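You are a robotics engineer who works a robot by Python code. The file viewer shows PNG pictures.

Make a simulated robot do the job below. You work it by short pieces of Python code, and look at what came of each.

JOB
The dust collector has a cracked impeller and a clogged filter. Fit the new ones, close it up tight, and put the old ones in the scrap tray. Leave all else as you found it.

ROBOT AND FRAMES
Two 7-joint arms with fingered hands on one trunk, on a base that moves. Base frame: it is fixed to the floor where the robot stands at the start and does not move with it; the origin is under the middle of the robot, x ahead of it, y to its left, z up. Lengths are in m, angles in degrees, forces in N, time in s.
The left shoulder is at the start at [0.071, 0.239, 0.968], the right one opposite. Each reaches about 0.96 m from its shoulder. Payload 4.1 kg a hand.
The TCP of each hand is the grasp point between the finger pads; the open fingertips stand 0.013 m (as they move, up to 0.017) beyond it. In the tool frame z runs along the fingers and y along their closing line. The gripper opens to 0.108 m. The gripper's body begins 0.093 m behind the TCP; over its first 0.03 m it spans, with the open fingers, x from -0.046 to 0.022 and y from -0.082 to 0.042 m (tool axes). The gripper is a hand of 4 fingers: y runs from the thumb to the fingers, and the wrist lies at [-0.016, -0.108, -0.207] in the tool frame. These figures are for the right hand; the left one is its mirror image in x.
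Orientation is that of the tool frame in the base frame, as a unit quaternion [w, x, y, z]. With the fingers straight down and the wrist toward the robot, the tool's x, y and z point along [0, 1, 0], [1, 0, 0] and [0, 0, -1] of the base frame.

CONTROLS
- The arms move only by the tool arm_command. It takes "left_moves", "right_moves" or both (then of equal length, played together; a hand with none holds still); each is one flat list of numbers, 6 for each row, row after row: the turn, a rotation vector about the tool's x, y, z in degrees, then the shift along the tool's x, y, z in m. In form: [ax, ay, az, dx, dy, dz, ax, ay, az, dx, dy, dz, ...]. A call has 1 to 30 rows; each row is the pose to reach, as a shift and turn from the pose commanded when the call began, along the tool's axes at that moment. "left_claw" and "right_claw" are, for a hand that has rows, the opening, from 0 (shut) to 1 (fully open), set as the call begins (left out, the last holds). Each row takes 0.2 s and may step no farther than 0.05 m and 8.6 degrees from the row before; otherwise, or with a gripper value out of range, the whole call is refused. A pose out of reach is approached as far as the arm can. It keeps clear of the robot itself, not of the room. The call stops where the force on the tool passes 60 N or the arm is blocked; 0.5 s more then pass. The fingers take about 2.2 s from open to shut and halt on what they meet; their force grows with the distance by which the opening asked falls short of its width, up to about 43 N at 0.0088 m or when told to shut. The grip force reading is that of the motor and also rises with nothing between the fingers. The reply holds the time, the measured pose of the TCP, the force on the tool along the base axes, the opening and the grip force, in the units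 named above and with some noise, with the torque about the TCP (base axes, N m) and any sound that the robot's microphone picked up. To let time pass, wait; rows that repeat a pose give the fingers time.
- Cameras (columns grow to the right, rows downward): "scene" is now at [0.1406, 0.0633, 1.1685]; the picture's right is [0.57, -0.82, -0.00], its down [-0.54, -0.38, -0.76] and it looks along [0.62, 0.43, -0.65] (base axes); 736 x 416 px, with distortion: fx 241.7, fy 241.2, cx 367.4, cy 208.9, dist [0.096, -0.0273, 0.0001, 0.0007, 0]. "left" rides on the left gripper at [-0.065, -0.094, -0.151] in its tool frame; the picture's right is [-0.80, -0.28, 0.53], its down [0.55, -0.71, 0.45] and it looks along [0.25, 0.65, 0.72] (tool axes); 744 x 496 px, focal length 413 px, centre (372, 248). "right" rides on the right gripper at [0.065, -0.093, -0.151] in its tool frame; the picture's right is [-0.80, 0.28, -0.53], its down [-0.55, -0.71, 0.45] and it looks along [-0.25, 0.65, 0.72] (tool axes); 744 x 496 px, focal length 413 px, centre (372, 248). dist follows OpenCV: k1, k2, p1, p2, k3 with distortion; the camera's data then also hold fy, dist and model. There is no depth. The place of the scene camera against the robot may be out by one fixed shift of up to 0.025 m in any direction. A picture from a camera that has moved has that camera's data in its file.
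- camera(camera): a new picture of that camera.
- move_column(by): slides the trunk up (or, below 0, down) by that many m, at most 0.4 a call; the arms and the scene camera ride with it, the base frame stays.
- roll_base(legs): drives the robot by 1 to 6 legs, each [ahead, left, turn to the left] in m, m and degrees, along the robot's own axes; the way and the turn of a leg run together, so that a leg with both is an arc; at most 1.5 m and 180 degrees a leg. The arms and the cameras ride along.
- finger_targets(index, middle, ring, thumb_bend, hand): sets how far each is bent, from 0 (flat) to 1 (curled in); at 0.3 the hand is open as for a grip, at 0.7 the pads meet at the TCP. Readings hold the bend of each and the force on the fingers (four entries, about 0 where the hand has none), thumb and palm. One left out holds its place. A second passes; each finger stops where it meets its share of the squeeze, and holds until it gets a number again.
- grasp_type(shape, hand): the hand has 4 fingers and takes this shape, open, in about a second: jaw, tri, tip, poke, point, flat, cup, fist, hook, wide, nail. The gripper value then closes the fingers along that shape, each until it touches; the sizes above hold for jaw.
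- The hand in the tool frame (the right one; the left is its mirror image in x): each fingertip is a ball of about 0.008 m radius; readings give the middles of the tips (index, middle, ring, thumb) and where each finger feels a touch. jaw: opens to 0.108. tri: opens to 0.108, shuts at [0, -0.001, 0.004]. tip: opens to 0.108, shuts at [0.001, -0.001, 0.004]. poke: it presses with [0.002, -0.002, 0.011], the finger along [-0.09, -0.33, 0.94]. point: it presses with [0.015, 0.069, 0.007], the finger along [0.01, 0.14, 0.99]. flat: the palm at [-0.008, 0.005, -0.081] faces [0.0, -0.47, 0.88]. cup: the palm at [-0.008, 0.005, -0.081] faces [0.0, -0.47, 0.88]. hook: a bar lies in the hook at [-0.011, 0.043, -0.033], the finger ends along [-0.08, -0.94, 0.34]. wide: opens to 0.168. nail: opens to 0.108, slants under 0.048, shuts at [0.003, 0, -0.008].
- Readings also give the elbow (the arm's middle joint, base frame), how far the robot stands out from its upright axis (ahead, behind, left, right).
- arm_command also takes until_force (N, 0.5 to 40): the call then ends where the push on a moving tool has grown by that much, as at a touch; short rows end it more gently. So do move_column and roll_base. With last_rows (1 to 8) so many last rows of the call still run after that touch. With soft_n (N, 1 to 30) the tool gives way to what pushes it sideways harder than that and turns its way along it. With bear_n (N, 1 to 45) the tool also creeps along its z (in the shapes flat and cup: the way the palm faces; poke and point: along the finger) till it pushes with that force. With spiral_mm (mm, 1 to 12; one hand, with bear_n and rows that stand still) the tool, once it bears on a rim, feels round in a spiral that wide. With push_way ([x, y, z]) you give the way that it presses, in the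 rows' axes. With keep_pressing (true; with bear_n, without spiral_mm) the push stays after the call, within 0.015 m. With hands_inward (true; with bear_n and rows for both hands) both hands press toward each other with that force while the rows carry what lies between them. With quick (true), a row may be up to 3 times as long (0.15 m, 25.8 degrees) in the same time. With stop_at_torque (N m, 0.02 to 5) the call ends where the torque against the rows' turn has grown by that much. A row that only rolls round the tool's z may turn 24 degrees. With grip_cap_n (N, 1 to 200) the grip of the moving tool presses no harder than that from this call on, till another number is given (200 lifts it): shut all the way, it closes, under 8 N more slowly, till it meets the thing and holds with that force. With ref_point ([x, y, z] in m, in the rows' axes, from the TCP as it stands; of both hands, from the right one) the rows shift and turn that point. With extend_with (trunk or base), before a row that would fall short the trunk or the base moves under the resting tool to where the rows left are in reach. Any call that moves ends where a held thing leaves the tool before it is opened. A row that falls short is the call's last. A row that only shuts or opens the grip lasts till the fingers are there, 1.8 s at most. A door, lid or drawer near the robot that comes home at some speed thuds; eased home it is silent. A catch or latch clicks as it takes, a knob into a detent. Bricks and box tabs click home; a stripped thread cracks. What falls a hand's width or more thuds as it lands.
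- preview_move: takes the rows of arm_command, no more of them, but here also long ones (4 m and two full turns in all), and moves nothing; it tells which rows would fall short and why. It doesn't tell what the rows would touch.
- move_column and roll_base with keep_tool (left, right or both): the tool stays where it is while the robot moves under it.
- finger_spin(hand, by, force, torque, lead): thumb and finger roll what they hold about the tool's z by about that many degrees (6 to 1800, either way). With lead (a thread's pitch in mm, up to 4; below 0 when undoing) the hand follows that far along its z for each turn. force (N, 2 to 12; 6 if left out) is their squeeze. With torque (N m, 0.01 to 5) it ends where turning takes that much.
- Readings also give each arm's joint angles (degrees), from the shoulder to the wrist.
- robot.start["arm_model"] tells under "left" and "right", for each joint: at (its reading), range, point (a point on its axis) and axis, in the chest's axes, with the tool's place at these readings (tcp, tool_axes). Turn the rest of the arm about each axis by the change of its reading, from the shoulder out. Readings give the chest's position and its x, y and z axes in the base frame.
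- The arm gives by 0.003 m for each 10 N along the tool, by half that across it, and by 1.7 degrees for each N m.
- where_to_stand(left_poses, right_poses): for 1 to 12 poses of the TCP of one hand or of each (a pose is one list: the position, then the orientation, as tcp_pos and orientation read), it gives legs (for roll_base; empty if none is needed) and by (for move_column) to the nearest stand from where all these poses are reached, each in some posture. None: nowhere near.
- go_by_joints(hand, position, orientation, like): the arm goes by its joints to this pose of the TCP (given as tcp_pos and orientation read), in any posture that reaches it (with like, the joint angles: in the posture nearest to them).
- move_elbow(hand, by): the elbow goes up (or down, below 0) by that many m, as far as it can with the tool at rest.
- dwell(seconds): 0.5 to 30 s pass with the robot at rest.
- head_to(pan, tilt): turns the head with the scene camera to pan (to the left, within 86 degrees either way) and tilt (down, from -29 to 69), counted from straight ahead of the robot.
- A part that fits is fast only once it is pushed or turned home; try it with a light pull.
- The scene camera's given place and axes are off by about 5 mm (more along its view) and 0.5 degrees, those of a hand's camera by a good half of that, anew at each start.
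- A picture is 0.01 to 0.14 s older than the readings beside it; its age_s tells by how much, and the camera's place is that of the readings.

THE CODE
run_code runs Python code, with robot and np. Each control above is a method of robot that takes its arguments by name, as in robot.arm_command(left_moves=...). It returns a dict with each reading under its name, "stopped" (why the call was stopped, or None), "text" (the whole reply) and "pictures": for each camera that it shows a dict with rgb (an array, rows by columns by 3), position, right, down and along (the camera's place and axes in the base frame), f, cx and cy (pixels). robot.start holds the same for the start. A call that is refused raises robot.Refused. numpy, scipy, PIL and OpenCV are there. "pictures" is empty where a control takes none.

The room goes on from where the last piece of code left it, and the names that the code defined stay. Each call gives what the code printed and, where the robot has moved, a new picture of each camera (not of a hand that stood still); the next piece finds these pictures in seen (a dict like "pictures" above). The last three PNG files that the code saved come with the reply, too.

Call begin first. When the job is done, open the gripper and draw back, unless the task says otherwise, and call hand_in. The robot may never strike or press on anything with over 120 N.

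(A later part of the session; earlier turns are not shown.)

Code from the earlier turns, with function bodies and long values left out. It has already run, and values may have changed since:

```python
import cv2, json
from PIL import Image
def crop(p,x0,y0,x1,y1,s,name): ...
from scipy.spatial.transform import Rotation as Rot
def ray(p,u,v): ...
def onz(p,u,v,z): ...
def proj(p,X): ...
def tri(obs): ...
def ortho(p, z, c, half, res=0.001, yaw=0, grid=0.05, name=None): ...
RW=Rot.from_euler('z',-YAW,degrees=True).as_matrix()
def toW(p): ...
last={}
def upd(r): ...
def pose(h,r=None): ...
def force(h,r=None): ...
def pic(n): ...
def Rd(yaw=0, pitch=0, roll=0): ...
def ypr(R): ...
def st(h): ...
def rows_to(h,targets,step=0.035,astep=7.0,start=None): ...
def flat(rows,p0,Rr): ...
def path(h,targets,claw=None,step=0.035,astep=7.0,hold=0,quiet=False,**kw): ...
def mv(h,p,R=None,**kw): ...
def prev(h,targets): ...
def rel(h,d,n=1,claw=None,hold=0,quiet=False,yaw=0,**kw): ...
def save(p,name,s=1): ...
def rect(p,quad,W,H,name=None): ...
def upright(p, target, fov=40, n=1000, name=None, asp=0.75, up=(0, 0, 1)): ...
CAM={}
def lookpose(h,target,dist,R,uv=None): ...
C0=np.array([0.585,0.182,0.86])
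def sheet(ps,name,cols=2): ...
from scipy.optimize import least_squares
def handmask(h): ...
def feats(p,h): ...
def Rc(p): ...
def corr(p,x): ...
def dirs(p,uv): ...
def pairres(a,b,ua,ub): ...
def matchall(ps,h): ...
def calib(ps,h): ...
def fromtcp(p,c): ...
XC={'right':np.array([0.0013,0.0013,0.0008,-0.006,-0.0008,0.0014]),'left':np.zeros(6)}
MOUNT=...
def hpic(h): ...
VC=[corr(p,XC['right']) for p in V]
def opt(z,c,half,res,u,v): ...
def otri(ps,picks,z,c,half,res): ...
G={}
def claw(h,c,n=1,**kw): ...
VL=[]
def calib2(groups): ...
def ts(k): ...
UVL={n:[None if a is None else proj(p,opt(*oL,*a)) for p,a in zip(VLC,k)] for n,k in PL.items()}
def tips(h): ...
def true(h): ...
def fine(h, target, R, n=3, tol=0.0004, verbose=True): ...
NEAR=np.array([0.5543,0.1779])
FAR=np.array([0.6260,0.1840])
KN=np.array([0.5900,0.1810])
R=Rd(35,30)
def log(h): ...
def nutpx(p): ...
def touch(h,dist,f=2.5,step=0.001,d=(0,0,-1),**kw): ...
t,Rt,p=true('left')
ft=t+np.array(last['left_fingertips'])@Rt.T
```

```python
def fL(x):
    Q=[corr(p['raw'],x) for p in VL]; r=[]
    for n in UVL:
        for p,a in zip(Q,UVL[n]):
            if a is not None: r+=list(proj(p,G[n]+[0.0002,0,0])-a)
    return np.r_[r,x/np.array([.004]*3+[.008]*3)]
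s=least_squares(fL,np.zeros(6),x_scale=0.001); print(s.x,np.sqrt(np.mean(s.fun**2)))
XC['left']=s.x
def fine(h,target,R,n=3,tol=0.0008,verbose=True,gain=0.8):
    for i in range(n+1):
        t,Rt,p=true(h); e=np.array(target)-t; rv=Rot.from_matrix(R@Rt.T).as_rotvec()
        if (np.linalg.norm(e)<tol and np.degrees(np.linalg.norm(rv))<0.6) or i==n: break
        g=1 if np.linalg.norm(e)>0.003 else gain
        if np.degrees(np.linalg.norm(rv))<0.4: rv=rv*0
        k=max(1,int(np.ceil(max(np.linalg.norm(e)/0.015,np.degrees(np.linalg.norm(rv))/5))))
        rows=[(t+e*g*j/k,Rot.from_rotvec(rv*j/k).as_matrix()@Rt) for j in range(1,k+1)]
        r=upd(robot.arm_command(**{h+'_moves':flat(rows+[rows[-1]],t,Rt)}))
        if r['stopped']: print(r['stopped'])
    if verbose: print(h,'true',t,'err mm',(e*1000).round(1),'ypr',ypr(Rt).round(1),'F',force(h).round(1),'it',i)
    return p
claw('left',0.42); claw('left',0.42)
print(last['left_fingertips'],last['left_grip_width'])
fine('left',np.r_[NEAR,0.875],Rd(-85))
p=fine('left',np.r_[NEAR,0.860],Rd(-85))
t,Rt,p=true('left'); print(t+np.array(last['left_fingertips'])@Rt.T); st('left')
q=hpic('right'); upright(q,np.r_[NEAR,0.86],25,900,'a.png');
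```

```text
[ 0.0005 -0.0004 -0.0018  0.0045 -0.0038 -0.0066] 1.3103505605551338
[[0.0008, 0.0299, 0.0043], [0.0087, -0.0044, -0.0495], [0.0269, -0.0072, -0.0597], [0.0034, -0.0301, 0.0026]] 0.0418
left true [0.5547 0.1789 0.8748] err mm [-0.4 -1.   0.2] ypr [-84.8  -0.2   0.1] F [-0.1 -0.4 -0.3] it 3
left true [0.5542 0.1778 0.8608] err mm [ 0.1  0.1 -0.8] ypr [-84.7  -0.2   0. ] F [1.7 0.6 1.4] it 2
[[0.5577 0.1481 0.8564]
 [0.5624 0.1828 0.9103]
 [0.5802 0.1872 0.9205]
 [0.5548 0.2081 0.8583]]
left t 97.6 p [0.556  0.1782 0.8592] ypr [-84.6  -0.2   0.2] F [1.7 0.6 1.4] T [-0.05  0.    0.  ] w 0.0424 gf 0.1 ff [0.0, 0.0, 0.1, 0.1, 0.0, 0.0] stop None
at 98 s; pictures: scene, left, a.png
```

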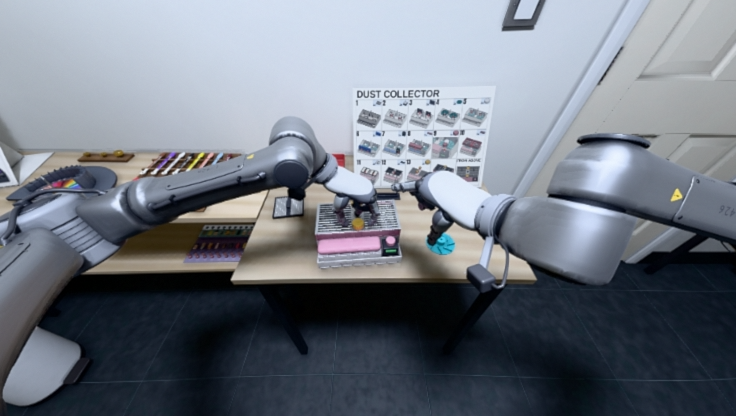

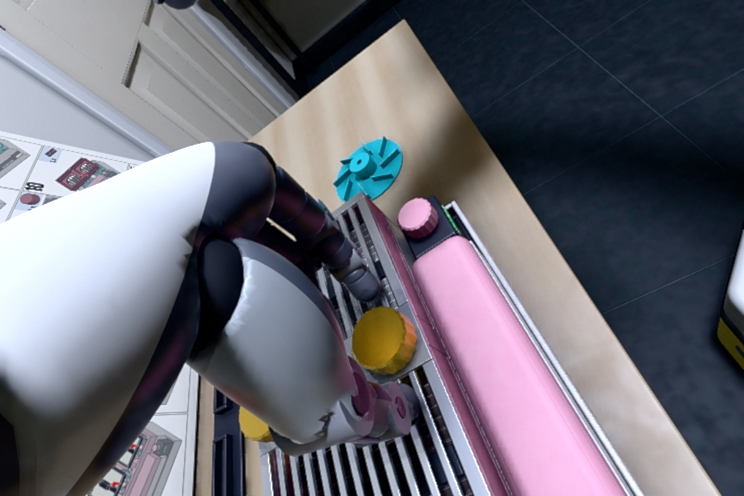

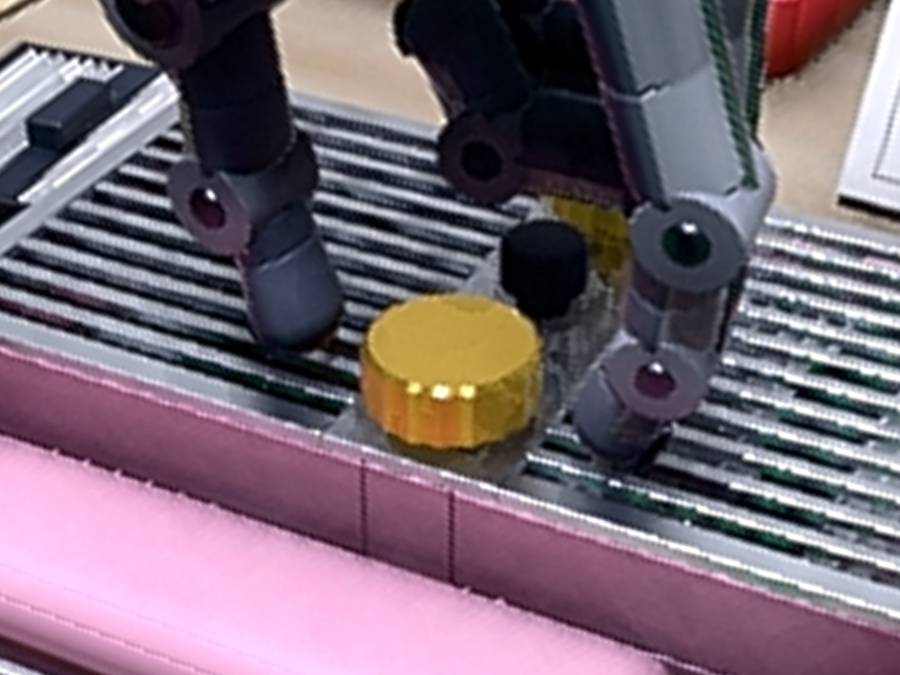

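```python
p=fine('left',np.r_[NEAR+[-0.0008,0],0.8592],Rd(-85))
Q0=hpic('right')
r=upd(robot.finger_spin(hand='left',by=-360,lead=-1.5))
print(r['text'])
t,Rt,p=true('left'); print(t,ypr(Rt))
Q1=hpic('right')
sheet([upright(q,np.r_[NEAR,0.86],15,700) for q in (Q0,Q1)],'a.png')
```

```text
left true [0.5538 0.1793 0.8582] err mm [-0.3 -1.4  1. ] ypr [-84.7  -0.1   0.2] F [1.3 1.1 3.6] it 3
time: 140.7
left_tcp_pos: [0.4445, 0.3852, 0.8735]
left_orientation: [0.017, 0.877, -0.479, -0.048]
left_wrist_force: [0.8, 0.5, 2.6]
left_torque: [0.07, -0.14, 0.05]
left_grip_width: 0.1011
left_gripper_force: 0.0
left_shape: tip
left_bend: [0.3, 0.93, 0.95, 0.31]
left_finger forces: [0.1, 0.0, 0.0, 0.1, 2.6, 0.0]
left_fingertips: [[0.0, 0.0607, 0.0032], [0.0085, -0.0035, -0.0507], [0.0269, -0.0072, -0.0597], [0.0082, -0.0621, 0.0017]]
left_touch: [-, -, -, [0.0078, -0.0618, 0.0099]]
left_joint angles: [99.2, 25.9, -117.3, 61.1, -26.8, 91.5, 44.6]
left_elbow: [0.2746, 0.5545, 1.1926]
right_tcp_pos: [0.4203, 0.2605, 0.9602]
right_orientation: [0.073, 0.263, 0.929, 0.249]
right_wrist_force: [0.2, -0.3, -0.4]
right_torque: [0.02, -0.05, -0.01]
right_grip_width: 0.1056
right_gripper_force: 0.2
right_shape: tip
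right_bend: [0.3, 0.93, 0.95, 0.31]
right_finger forces: [0.1, 0.0, 0.0, 0.1, 0.0, 0.0]
right_fingertips: [[-0.0001, 0.0613, 0.0031], [-0.0094, -0.0037, -0.0503], [-0.0273, -0.0089, -0.0584], [-0.0069, -0.0615, 0.0025]]
right_joint angles: [49.7, 63.4, -38.2, 144.4, -143.0, 63.7, -123.1]
right_elbow: [0.4444, -0.2252, 1.0481]
trunk travel left (down, up): [-0.623, 0.317]
robot x, y, heading: [-0.0632, 0.1346, 23.6]
stands out: [0.773, 0.289, 0.329, 0.614]
chest position: [-0.0547, 0.1373, 1.1155]
chest axes: [[0.9158, 0.4016, -0.0043], [-0.4016, 0.9158, 0.0011], [0.0044, 0.0007, 1.0]]
head pan, tilt: [0.0, 45.0]
stopped: the force on the tool changed by as much as was asked; the commanded pose is now the measured one
fingers rolled: -100.0
strokes: 2
[0.5597 0.1743 0.8733] [-170.7243    4.4101   -3.824 ]
at 141 s; pictures: scene, left, a.png
```

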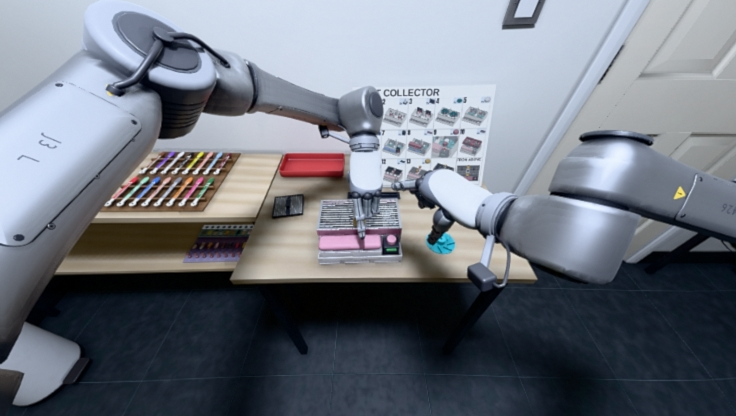

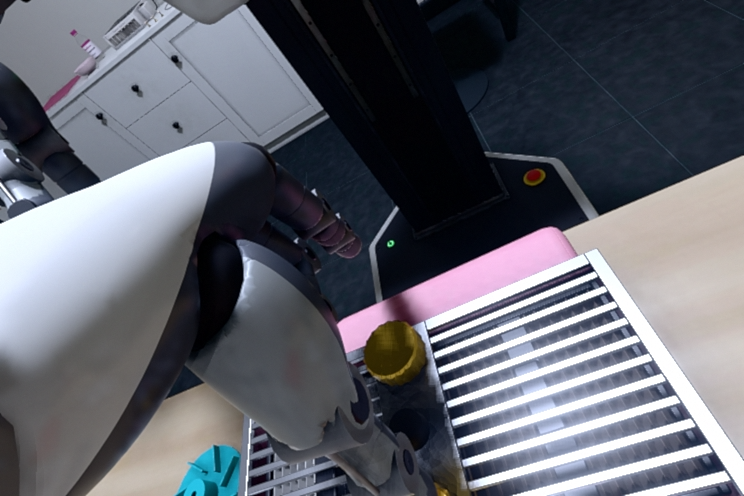

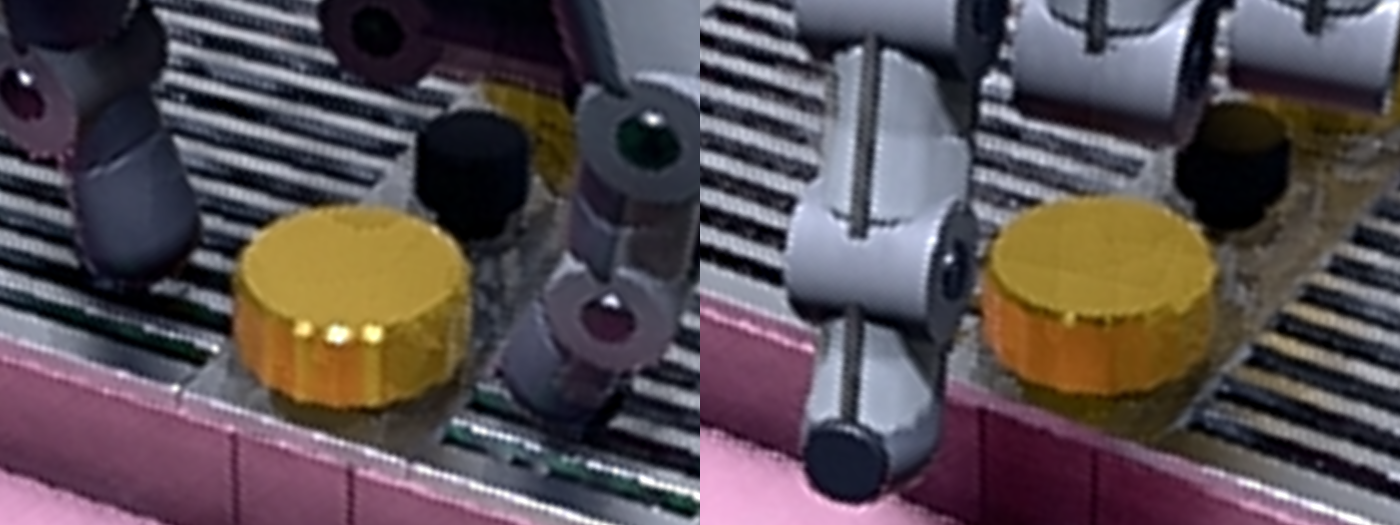

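```python
rel('left',(0,0,0.06),n=4)
print(last['left_joint angles'])
prev('left',[((0.56,0.2,0.97),Rd(-130)),((0.6,0.26,0.97),Rd(-85)),((0.6,0.26,0.97),Rd(-40))])
q=hpic('right'); s2=pic('scene')
sheet([ortho(q,0.846,(0.585,0.182),(0.09,0.13),0.0004,grid=0.02),ortho(hpic('left'),0.846,(0.585,0.182),(0.09,0.13),0.0004,grid=0.02)],'a.png')
```

```text
left t 144.2 p [0.5611 0.1773 0.9341] ypr [-170.9    4.8   -3.9] F [-0.1 -0.5  0.4] T [-0.01 -0.03  0.03] w 0.1023 gf 0.0 ff [0.0, 0.0, 0.0, 0.1, 0.0, 0.0] stop None
[103.4, 28.3, -115.3, 62.5, -25.4, 95.9, 46.6]
every row is in reach
left fingertips at the last pose, as now bent (base frame): [[0.504, 0.461, 0.966], [0.445, 0.488, 1.02], [0.447, 0.506, 1.029], [0.389, 0.502, 0.967]]
at 144 s; pictures: scene, left, a.png
```

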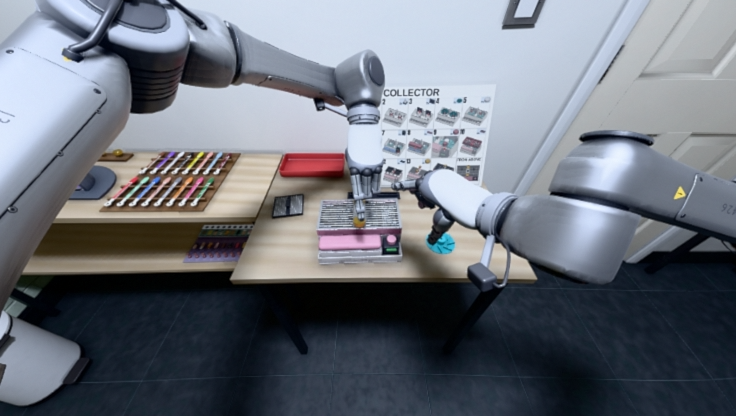

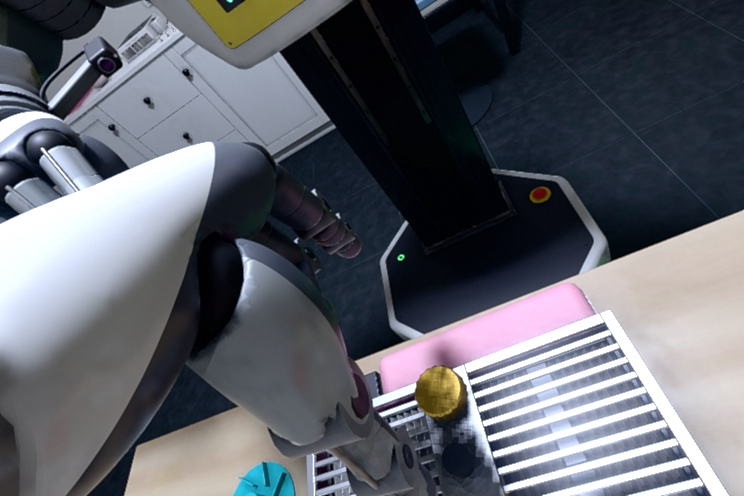

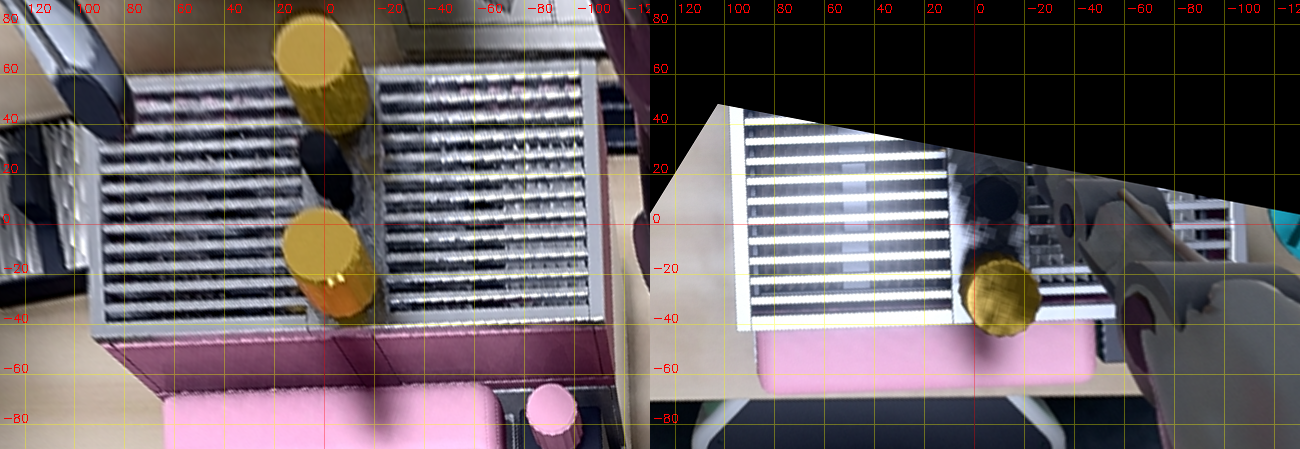

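```python
path('left',[((0.56,0.2,0.97),Rd(-130)),((0.6,0.30,0.98),Rd(-85)),((0.58,0.38,1.0),Rd(-50))])
print(last['left_joint angles'])
W1=[]
for y,pt,d in [(20,-15,0.26),(-30,0,0.28)]:
    R=Rd(y,pt); t=lookpose('right',C0,d,R)
    mv('right',t,R,hold=3); W1.append(hpic('right'))
oG=(0.846,(0.59,0.18),(0.07,0.12),0.00035)
sheet([ortho(p,*oG,grid=0.02) for p in W1]+[ortho(p,0.860,*oG[1:],grid=0.02) for p in W1],'a.png')
```

```text
left t 149.0 p [0.581  0.3807 0.9982] ypr [-50.   -0.3  -0.2] F [-0.3  0.   0.5] T [ 0.04 -0.01 -0.03] w 0.1023 gf 0.1 ff [0.0, 0.0, 0.0, 0.0, 0.0, 0.0] stop None
[120.9, 78.6, -132.5, 106.4, -41.8, 28.5, 145.0]
right t 151.9 p [0.6114 0.1125 0.9453] ypr [ 20.1 -15.1   0.2] F [0.1 0.1 0.3] T [-0.03 -0.01  0.  ] w 0.1055 gf 0.0 ff [0.0, 0.0, 0.0, 0.0, 0.0, 0.0] stop None
right t 154.4 p [0.5223 0.1322 0.9585] ypr [-30.1   0.2  -0.2] F [-0.3 -0.5  0.2] T [-0.04  0.04  0.03] w 0.1055 gf 0.2 ff [0.0, 0.1, 0.0, 0.1, 0.1, 0.0] stop None
at 154 s; pictures: scene, right, left, a.png
```

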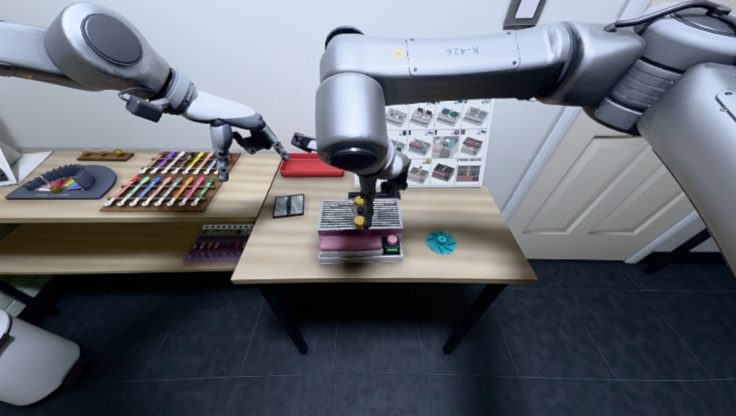

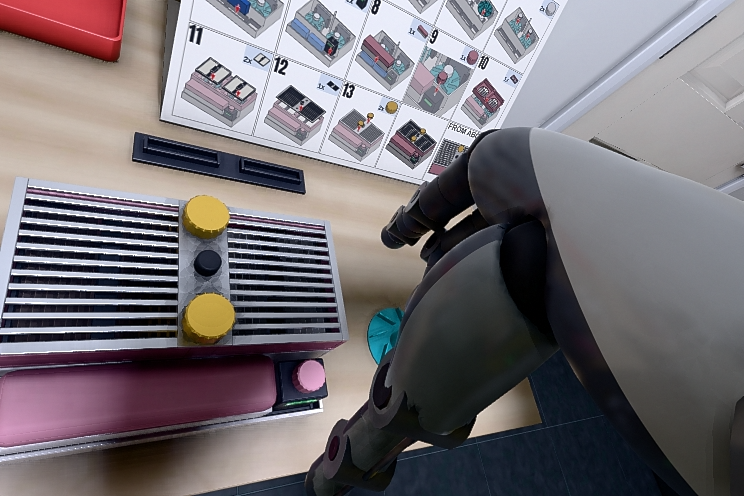

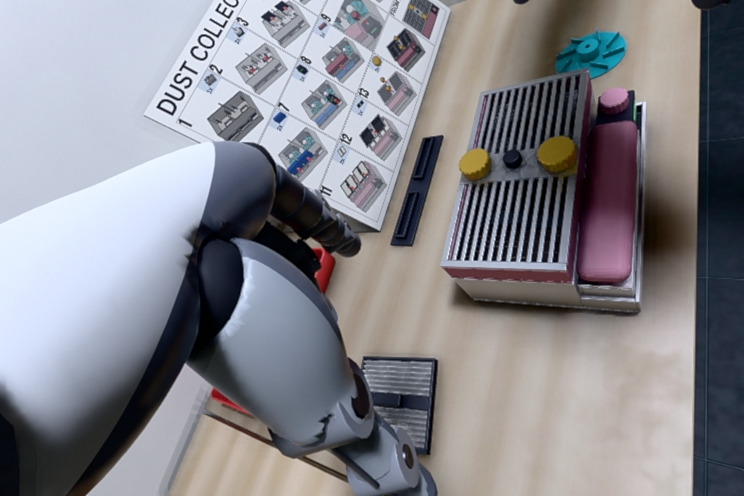

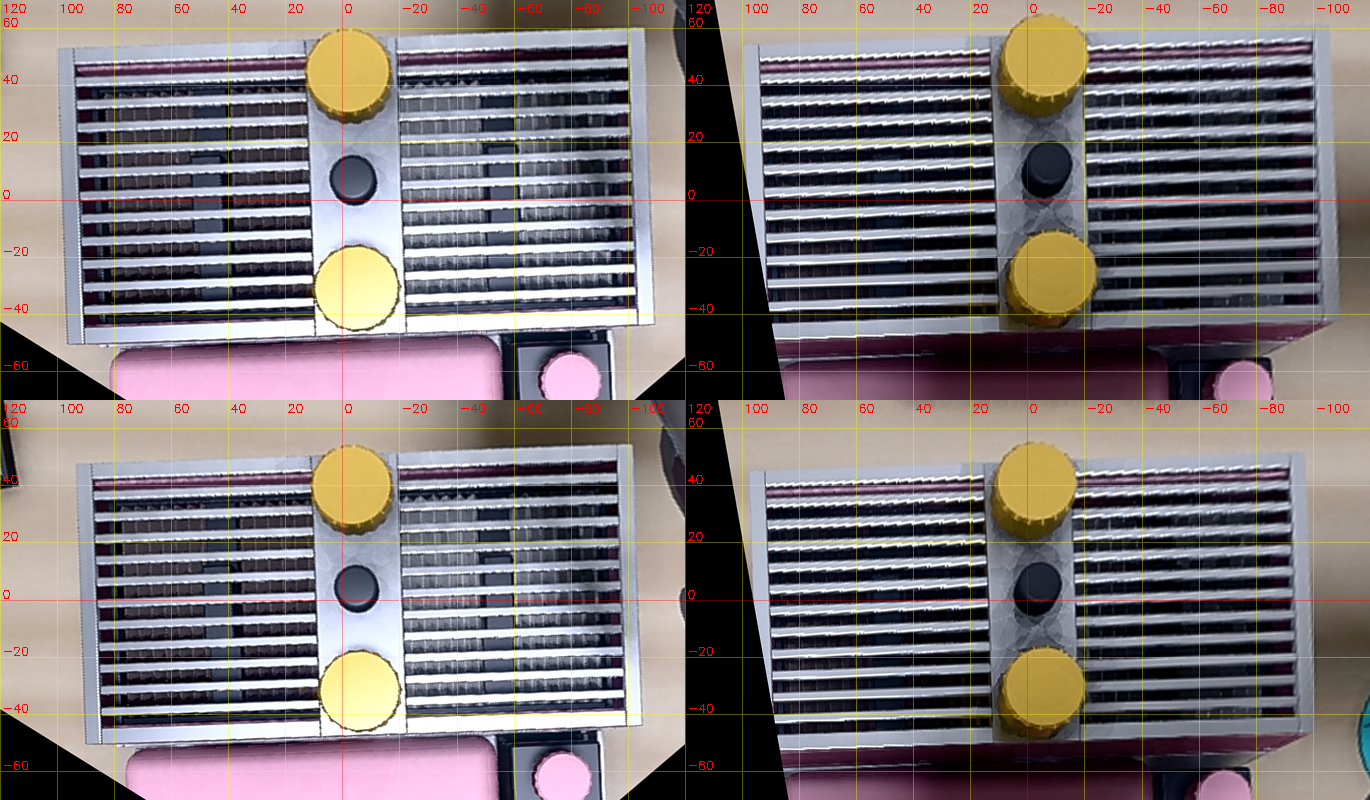

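```python
from scipy.ndimage import map_coordinates, gaussian_filter
def sample(im,uv):
    return np.stack([map_coordinates(im[...,c],[uv[...,1],uv[...,0]],order=1,mode='nearest') for c in range(3)],-1)
def circ(p,z,c0,r,search=0.004,dl=0.0006,cap=60):
    im=gaussian_filter(p['rgb'].astype(float),(0.5,0.5,0))
    a=np.linspace(0,2*np.pi,72,endpoint=False); U=np.c_[np.cos(a),np.sin(a),0*a]
    c=np.array(c0[:2],float)
    for s,n in ((search,17),(search/6,11)):
        g=np.linspace(-s,s,n); C=np.array([[c[0]+i,c[1]+j,z] for i in g for j in g])
        A=proj(p,(C[:,None]+U*(r-dl)).reshape(-1,3));B=proj(p,(C[:,None]+U*(r+dl)).reshape(-1,3))
        d=np.linalg.norm(sample(im,A)-sample(im,B),axis=-1).reshape(len(C),-1)
        sc=np.sqrt(np.minimum(d,cap*2)).mean(1); c=C[np.argmax(sc),:2]
    return np.r_[c,z],sc.max()
def circ3(ps,c0,r,search=0.004):
    c=np.array(c0,float)
    for it in range(2):
        X,e=tri([(p,*proj(p,circ(p,c[2],c,r,search)[0])) for p in ps]); c=X; search=0.002
    return X,e
def overlay(p,circles=(),pts=(),center=None,fov=20,n=700,lines=()):
    q=upright(p,center,fov,n); im=q['rgb'].copy()
    a=np.linspace(0,2*np.pi,60); U=np.c_[np.cos(a),np.sin(a),0*a]
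    for c,r in circles:
        for uv in proj(q,np.array(c)+U*r)[::2]: cv2.circle(im,tuple(int(round(x)) for x in uv),1,(255,0,0),-1)
    for x in pts: cv2.drawMarker(im,tuple(int(round(v)) for v in proj(q,x)),(0,255,0),cv2.MARKER_CROSS,10,1)
    for l in lines: cv2.polylines(im,[proj(q,np.array(l)).round().astype(np.int32)],False,(0,255,0),1)
    return im
print(circ3(VC,np.r_[NEAR,0.86],0.0138),circ3(VC,np.r_[FAR,0.86],0.0138),circ3(VC,np.r_[KN,0.859],0.0074))
N,e=circ3(W1,(0.5585,0.174,0.86),0.0138);print(N,e)
Fa,e=circ3(W1,(0.630,0.177,0.86),0.0138);print(Fa,e)
sheet([overlay(p,[(N,0.0138),(Fa,0.0138)],center=(N+Fa)/2,fov=35) for p in W1],'a.png')
def wq(R):
    q=Rot.from_matrix(RW.T@R).as_quat(); return [float(q[3]),float(q[0]),float(q[1]),float(q[2])]
def gbj(h,p,R,like=None):
    kw={'like':list(map(float,like))} if like is not None else {}
    r=upd(robot.go_by_joints(hand=h,position=[float(x) for x in RW.T@np.array(p)],orientation=wq(R),**kw)); st(h); print(last[h+'_joint angles']); return r
R=Rd(35,30); OBSR=(np.array([0.49,0.03,0.96]),R)
mv('right',(0.52,0.0,0.98),Rd(10,10))
mv('left',(0.56,0.40,1.08),Rd(-50))
gbj('left',(0.56,0.40,1.08),Rd(-50),like=[69,44,-47,109,74,-91,32])
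```

```text
(array([0.5537, 0.178 , 0.8611]), [0.0007, 0.0005, 0.0005, 0.0002, 0.0005, 0.0008]) (array([0.6256, 0.1845, 0.8607]), [0.0004, 0.0005, 0.0007, 0.0002, 0.0001, 0.0009]) (array([0.5897, 0.1811, 0.86  ]), [0.0004, 0.0007, 0.0004, 0.0001, 0.0003, 0.0005])
[0.5591 0.174  0.8613] [0.0003, 0.0003]
[0.63   0.1772 0.8624] [0.0003, 0.0003]
right t 156.1 p [0.5199 0.0011 0.9801] ypr [10.3 10.1  0.1] F [-0.5  0.1  0.4] T [-0.   -0.01 -0.01] w 0.1055 gf 0.1 ff [0.0, 0.0, 0.0, 0.0, 0.1, 0.0] stop None
left t 157.3 p [0.5601 0.3981 1.0815] ypr [-50.    0.   -0.2] F [-0.1 -0.8  0.5] T [-0.01 -0.01  0.03] w 0.1025 gf 0.1 ff [0.0, 0.1, 0.0, 0.0, 0.0, 0.0] stop None
left t 161.6 p [0.56   0.4007 1.0805] ypr [-50.    0.2  -0.1] F [ 0.2 -0.4  0.4] T [-0.01  0.01  0.03] w 0.1025 gf 0.1 ff [0.0, 0.0, 0.0, 0.0, 0.1, 0.0] stop None
[55.9, 72.6, -21.5, 124.1, 96.3, -81.1, 13.4]
at 162 s; pictures: scene, right, left, a.png
```

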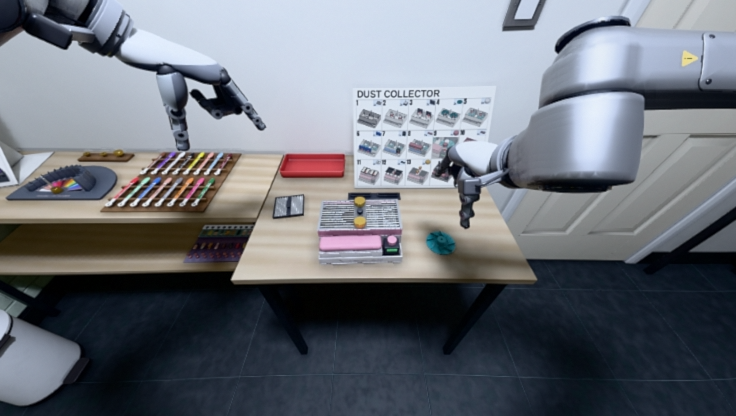

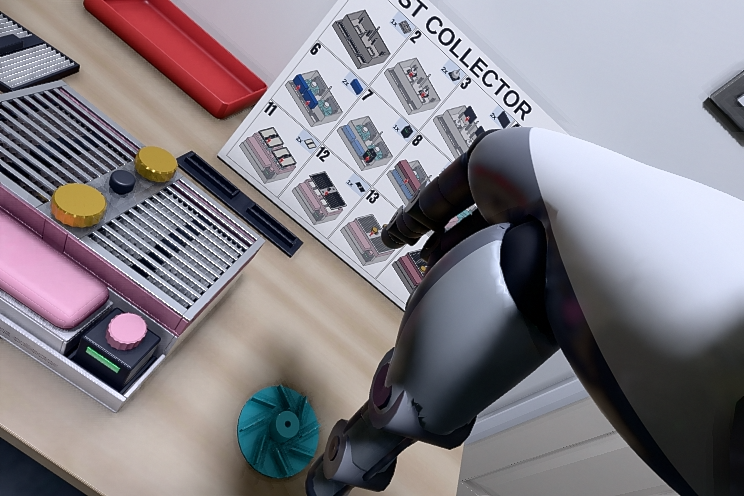

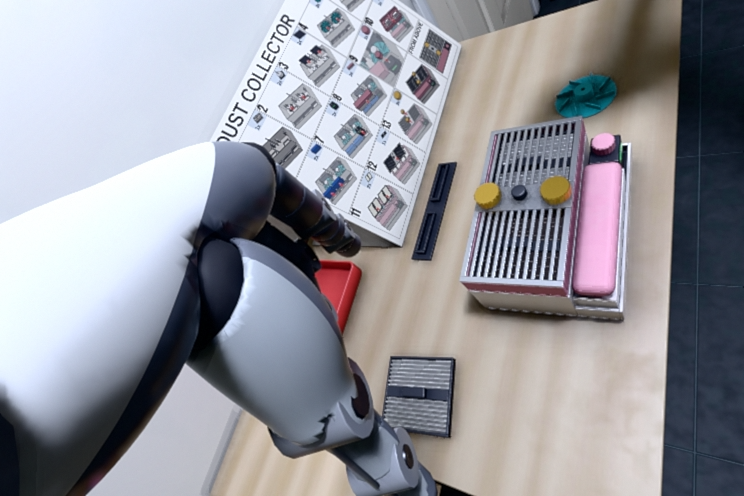

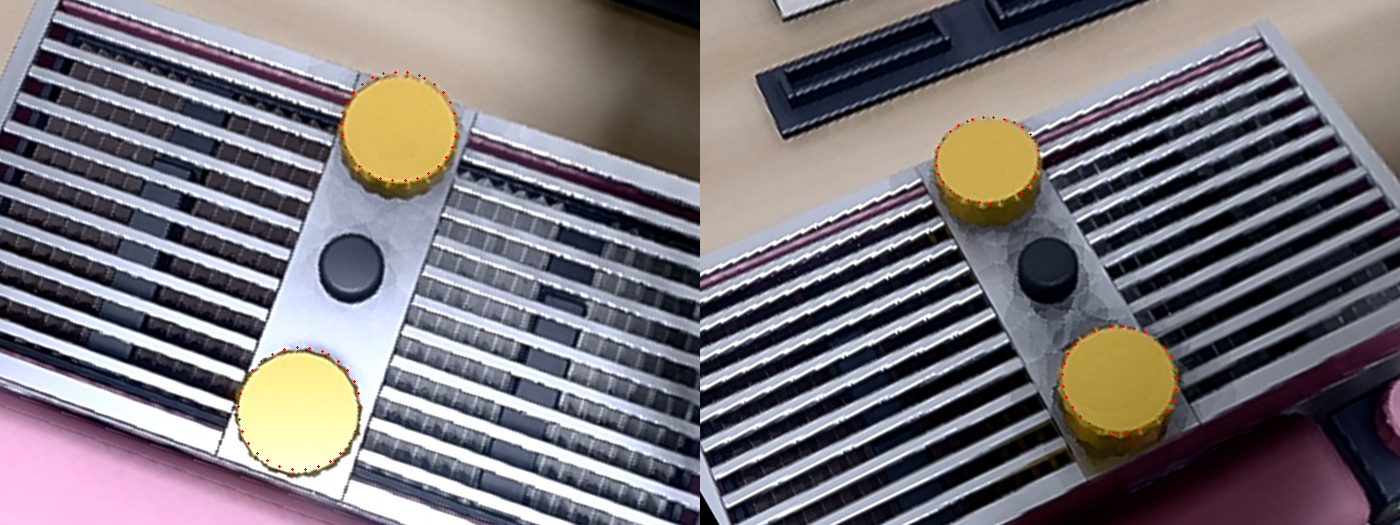

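```python
NEAR=np.array([0.5588,0.1738]);FAR=np.array([0.6305,0.1768])
R=Rd(30,25); t=lookpose('right',np.r_[NEAR+[0.02,0],0.86],0.36,R,uv=(230,300)); print(t); OBSR=(t,R)
mv('right',t,R)
mv('left',np.r_[NEAR,0.95],Rd(-88),claw=0.34)
mv('left',np.r_[NEAR,0.90],Rd(-138))
fine('left',np.r_[NEAR,0.90],Rd(-138))
def turn(h,deg,dz=0,step=5,ref=None,hold=1,claw=None,**kw):
    # deg>0: anticlockwise from above (undo); dz>0: up
    n=max(1,int(np.ceil(abs(deg)/step))); rows=[]
    for i in list(range(1,n+1))+[n]*hold: rows+=[0,0,-deg*i/n,0,0,-dz*i/n]
    a={h+'_moves':[float(x) for x in rows]}
    if ref is not None: a['ref_point']=[float(x) for x in ref]
    if claw is not None: a[h+'_claw']=float(claw)
    return upd(robot.arm_command(**a,**kw))
for d in [25]*4+[-100,100,-100]:
    turn('left',d); t,Rt,p=true('left'); print(((t-np.r_[NEAR,0.9])*1000).round(1),ypr(Rt).round(1),last['left_joint angles'],last['stopped'])
```

```text
[0.4901 0.0656 0.9891]
right t 162.8 p [0.4911 0.0652 0.9912] ypr [30.2 24.6 -0.3] F [-0.1  0.5  0.9] T [ 0.01 -0.01 -0.03] w 0.1055 gf 0.1 ff [0.0, 0.0, 0.0, 0.1, 0.1, 0.0] stop None
left t 165.4 p [0.5584 0.1739 0.9489] ypr [-87.8  -0.    0. ] F [-0.4 -0.2 -0.3] T [-0.01  0.    0.  ] w 0.0366 gf 0.1 ff [0.0, 0.0, 0.0, 0.0, 0.1, 0.1] stop None
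left t 167.6 p [0.559  0.1731 0.8982] ypr [-138.6    0.1    0.1] F [ 0.7 -0.7  0.9] T [ 0.03 -0.01  0.03] w 0.0368 gf 0.1 ff [0.1, 0.0, 0.1, 0.0, 0.1, 0.1] stop None
left true [0.5583 0.1739 0.9007] err mm [ 0.5 -0.1 -0.7] ypr [-137.8    0.1    0.3] F [-0.8  0.   0.8] it 3
[-1.2  0.6  1.2] [-112.6   -0.1    0.1] [61.3, 37.1, -42.8, 106.3, 99.2, -84.9, -38.0] None
[ 1.  -1.6  1.9] [-87.8   0.4  -0.2] [57.1, 40.4, -43.5, 116.4, 83.8, -76.1, -10.7] None
[1.9 0.5 0.7] [-63.    0.4  -0.1] [54.1, 40.6, -45.6, 124.5, 63.5, -77.1, 19.4] None
[0.4 0.5 0.1] [-37.6   0.1  -0.1] [53.0, 36.9, -48.7, 128.8, 45.4, -88.5, 46.9] None
[1.  0.5 0.4] [-137.6    0.1    0.4] [66.3, 32.6, -44.5, 96.0, 108.8, -96.7, -62.0] None
[-0.  -0.4 -0.9] [-37.6   0.3  -0.1] [53.5, 38.0, -50.2, 129.0, 45.1, -86.8, 47.9] None
[ 1.4 -0.1  0.2] [-137.7   -0.2    0.2] [67.0, 33.1, -46.1, 95.8, 109.2, -95.6, -62.4] None
at 189 s; pictures: scene, right, left
```

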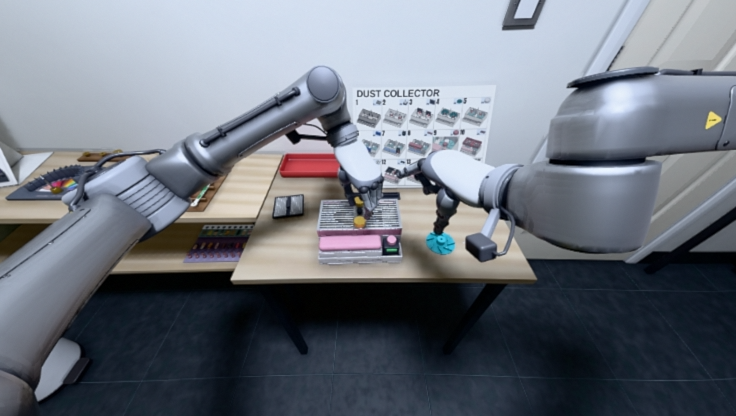

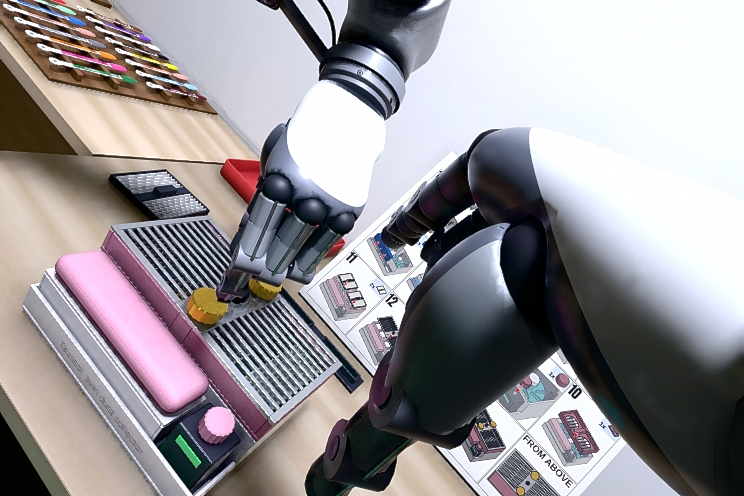

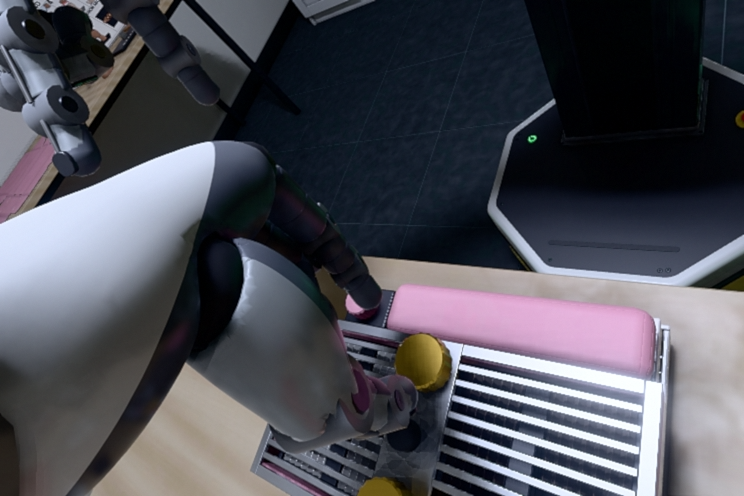

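```python
PX={'left':0.001,'right':-0.001}
def at(h,c,z,yaw):
    R=Rd(yaw); return np.r_[c[:2],z]-R@np.array([PX[h],0,0]),R
fine('left',*at('left',NEAR,0.876,-136),n=2)
fine('left',*at('left',NEAR,0.8600,-136),n=2)
Q0=hpic('right')
r=claw('left',0.1,grip_cap_n=12); st('left'); print(last['left_fingertips'],last.get('left_touch'))
r=claw('left',0.1); st('left')
for i in range(4):
    turn('left',24,dz=0.0001,step=4,ref=(0.001,0,0)); st('left')
print(last['text'])
Q1=hpic('right')
sheet([upright(q,np.r_[NEAR,0.86],15,700) for q in (Q0,Q1)],'a.png')
```

```text
left true [0.5574 0.1747 0.8753] err mm [ 0.7 -0.2  0.7] ypr [-136.2   -0.2   -0. ] F [-0.5 -0.1 -0.4] it 2
left true [0.559  0.1746 0.861 ] err mm [-0.9 -0.1 -1. ] ypr [-136.2   -0.2    0.1] F [-0.8 -0.4 -0.2] it 2
left t 193.2 p [0.5585 0.175  0.861 ] ypr [-136.2   -0.3   -0.1] F [1.  1.  0.5] T [ 0.04 -0.02 -0.01] w 0.0245 gf 11.9 ff [9.4, 0.0, 0.0, 0.0, 10.8, 0.1] stop None
[[0.0002, 0.0178, 0.0045], [0.0092, -0.0036, -0.063], [0.027, -0.0045, -0.0708], [0.0012, -0.021, 0.0027]] [[0.001, 0.0132, 0.0031], None, None, [0.0005, -0.0149, 0.0028]]
left t 193.9 p [0.5588 0.1767 0.8606] ypr [-136.2   -0.3   -0.1] F [1.9 1.4 1.1] T [ 0.04 -0.01 -0.01] w 0.0246 gf 11.9 ff [9.6, 0.1, 0.1, 0.0, 11.1, 0.0] stop None
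left t 195.7 p [0.558  0.1751 0.8625] ypr [-112.2    0.2   -0.5] F [-1.  -0.3 -0.1] T [ 0.01 -0.02  0.02] w 0.0254 gf 5.3 ff [4.4, 0.0, 0.0, 0.0, 3.9, 0.0] stop None
left t 197.6 p [0.5568 0.175  0.863 ] ypr [-87.9   0.   -0.5] F [-2.3 -1.4  0.4] T [ 0.02  0.   -0.01] w 0.025 gf 11.5 ff [8.2, 0.1, 0.0, 0.1, 6.6, 0.0] stop None
left t 199.5 p [0.5576 0.1733 0.865 ] ypr [-64.    0.4   0.1] F [-1.8 -3.3  5.5] T [-0.06 -0.02 -0.05] w 0.0242 gf 12.0 ff [12.2, 0.0, 0.0, 0.0, 9.1, 0.0] stop None
left t 201.4 p [0.5579 0.1724 0.8651] ypr [-39.9   0.6  -0.4] F [-1.8 -4.3  5. ] T [-0.04  0.04 -0.02] w 0.0242 gf 9.8 ff [11.1, 0.0, 0.0, 0.0, 9.0, 0.0] stop None
time: 201.4
left_tcp_pos: [0.4422, 0.3813, 0.8651]
left_orientation: [0.006, 0.8, 0.6, 0.0]
left_wrist_force: [0.1, -4.7, 5.0]
left_torque: [-0.05, 0.02, -0.02]
left_grip_width: 0.0242
left_gripper_force: 9.8
left_shape: tip
left_bend: [0.62, 1.0, 1.0, 0.61]
left_finger forces: [11.1, 0.0, 0.0, 0.0, 9.0, 0.0]
left_fingertips: [[0.0002, 0.0175, 0.0036], [0.0088, -0.0023, -0.0646], [0.0269, -0.0051, -0.0711], [0.0004, -0.0168, 0.002]]
left_touch: [[0.001, 0.0139, 0.0058], -, -, [0.001, -0.0119, 0.0051]]
left_joint angles: [49.4, 36.9, -51.1, 127.6, 42.1, -83.6, 43.8]
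left_elbow: [0.1265, 0.6582, 0.9357]
right_tcp_pos: [0.4222, 0.2542, 0.9913]
right_orientation: [0.067, 0.305, 0.928, 0.204]
right_wrist_force: [0.4, -0.5, -0.3]
right_torque: [-0.02, 0.0, 0.02]
right_grip_width: 0.1055
right_gripper_force: 0.1
right_shape: tip
right_bend: [0.3, 0.93, 0.95, 0.31]
right_finger forces: [0.1, 0.1, 0.0, 0.0, 0.1, 0.1]
right_fingertips: [[-0.0001, 0.0613, 0.0031], [-0.0094, -0.0037, -0.0503], [-0.0273, -0.0089, -0.0584], [-0.0069, -0.0615, 0.0025]]
right_joint angles: [84.4, 71.4, -67.6, 144.0, -137.7, 62.5, -101.0]
right_elbow: [0.4574, -0.201, 1.2104]
left joints allow a turn about the tool's z of: [190.0, -70.0]
trunk travel left (down, up): [-0.623, 0.317]
robot x, y, heading: [-0.0633, 0.1346, 23.6]
stands out: [0.617, 0.289, 0.48, 0.588]
chest position: [-0.0562, 0.138, 1.1148]
chest axes: [[0.9158, 0.4017, -0.003], [-0.4017, 0.9158, 0.0011], [0.0031, 0.0002, 1.0]]
head pan, tilt: [0.0, 45.0]
at 201 s; pictures: scene, left, a.png
```

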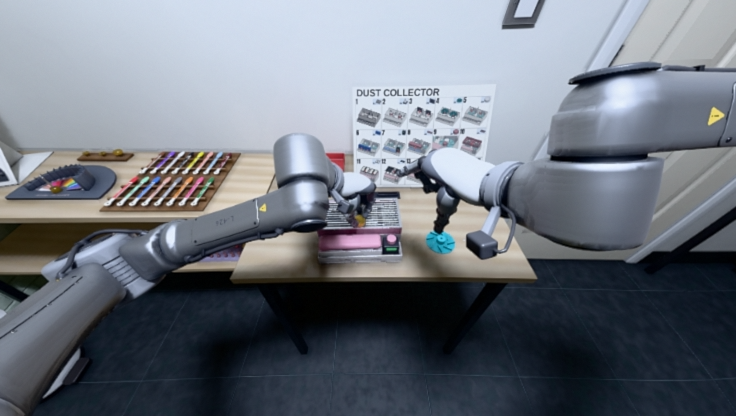

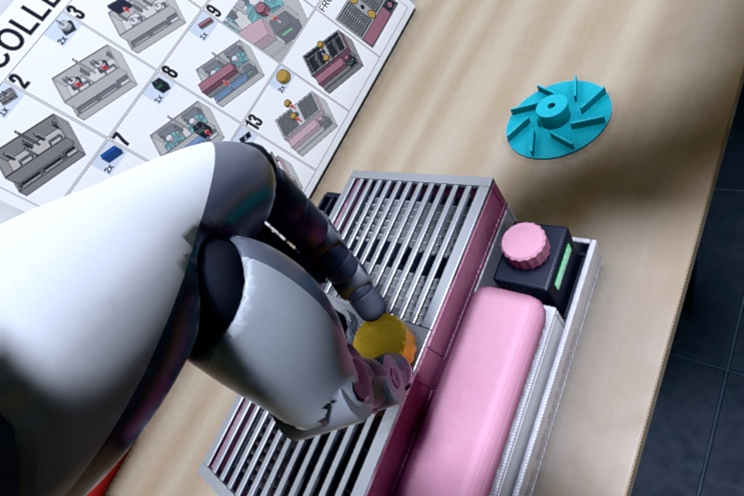

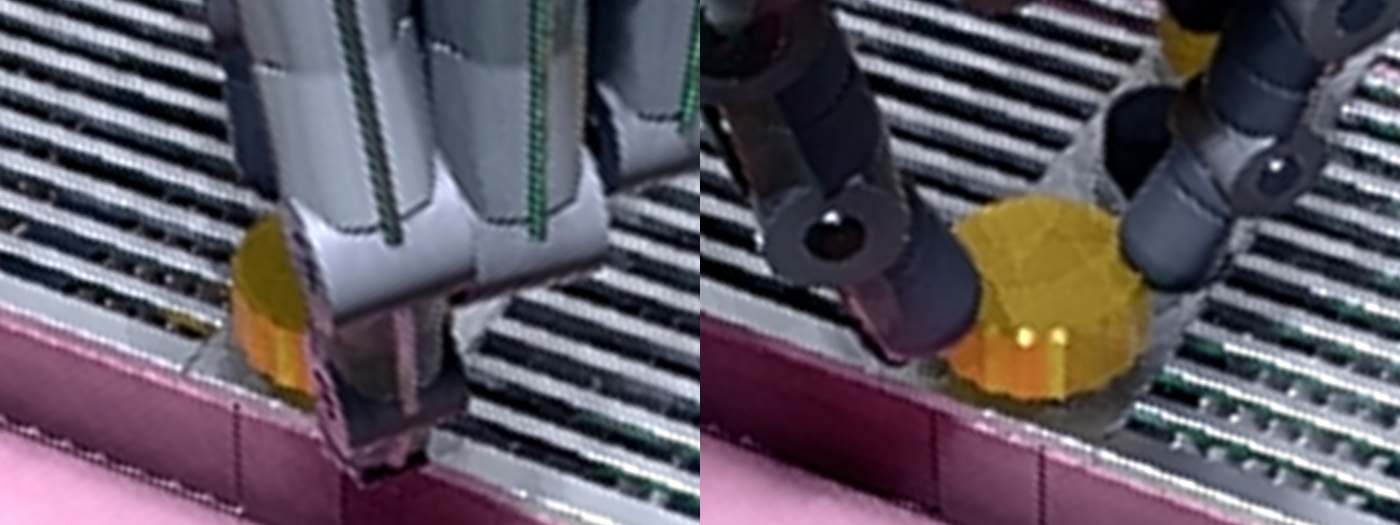

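```python
def gopen(h,c):
    claw(h,c,grip_cap_n=200)
    if abs(last[h+'_grip_width']-c*0.108)>0.005: claw(h,c)
def nutz(c,z,ref,zref=0.8605,show=None):
    q=hpic('right')
    a,sa=circ(q,z,c,0.0138,0.005); b,sb=circ(q,zref,ref,0.0138,0.005)
    if show: Image.fromarray(overlay(q,[(a,0.0138),(b,0.0138)],center=(a+b)/2,fov=25,n=900)).save(show)
    return q,a,b
def stroke(h,c,z,y0,y1,pitch,g=6,op=0.345,**kw):
    t,Rt,p=true(h); yaw=ypr(Rt)[0]
    d=(y0-yaw+180)%360-180
    if abs(d)>2: turn(h,d,step=7,ref=(PX[h],0,0),hold=0)
    p=fine(h,*at(h,c,z,y0),n=2,tol=0.001,verbose=False); t0=p['ttrue']
    claw(h,0.1,grip_cap_n=g); F0=force(h); w=last[h+'_grip_width']; tip=np.array(last[h+'_fingertips'])[[0,3]].mean(0)
    r=turn(h,y1-y0,dz=pitch*(y1-y0)/360,step=5,ref=(PX[h],0,0),hold=2,**kw)
    F1=force(h); T=last[h+'_torque'][2]
    t,Rt,p=true(h)
    print(f"z0 {t0[2]:.4f} z1 {t[2]:.4f} yaw {ypr(Rt)[0]:.0f} w {w} {last[h+'_grip_width']} gf {last[h+'_gripper_force']} tipy {tip[1]*1000:.1f} F0 {F0.round(1)} F1 {F1.round(1)} Tz {T} {r['stopped'] or ''} {r.get('sound','')}")
    if op: gopen(h,op)
    return r
gopen('left',0.345)
q,a,b=nutz(NEAR,0.8605,FAR); print(a,b,a-b)
for i in range(3):
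    stroke('left',NEAR,0.8592,-138,-38,1.0e-3)
    q,a,b=nutz(NEAR,0.8605,FAR,show='a.png'); print(a,b,a-b)
```

```text
[0.5583 0.1736 0.8605] [0.6299 0.1774 0.8605] [-0.0715 -0.0038  0.    ]
z0 0.8581 z1 0.8586 yaw -38 w 0.0248 0.0235 gf 2.6 tipy -1.6 F0 [-0.4  0.4  0.6] F1 [ 1.3 -0.8  0.7] Tz 0.0  
[0.5586 0.174  0.8605] [0.6269 0.1727 0.8605] [-0.0682  0.0013  0.    ]
z0 0.8589 z1 0.8606 yaw -38 w 0.0242 0.0235 gf 6.0 tipy -2.0 F0 [-0.4 -0.   0.7] F1 [ 1.3 -3.   0.5] Tz -0.06  
[0.5591 0.1738 0.8605] [0.6363 0.172  0.8605] [-0.0772  0.0018  0.    ]
z0 0.8575 z1 0.8603 yaw -38 w 0.0207 0.019 gf 5.8 tipy -1.5 F0 [-1.  -1.6  1.4] F1 [ 1.8 -3.4  0.9] Tz -0.07  
[0.559  0.174  0.8605] [0.6271 0.1758 0.8605] [-0.0681 -0.0019  0.    ]
at 240 s; pictures: scene, left, a.png
```

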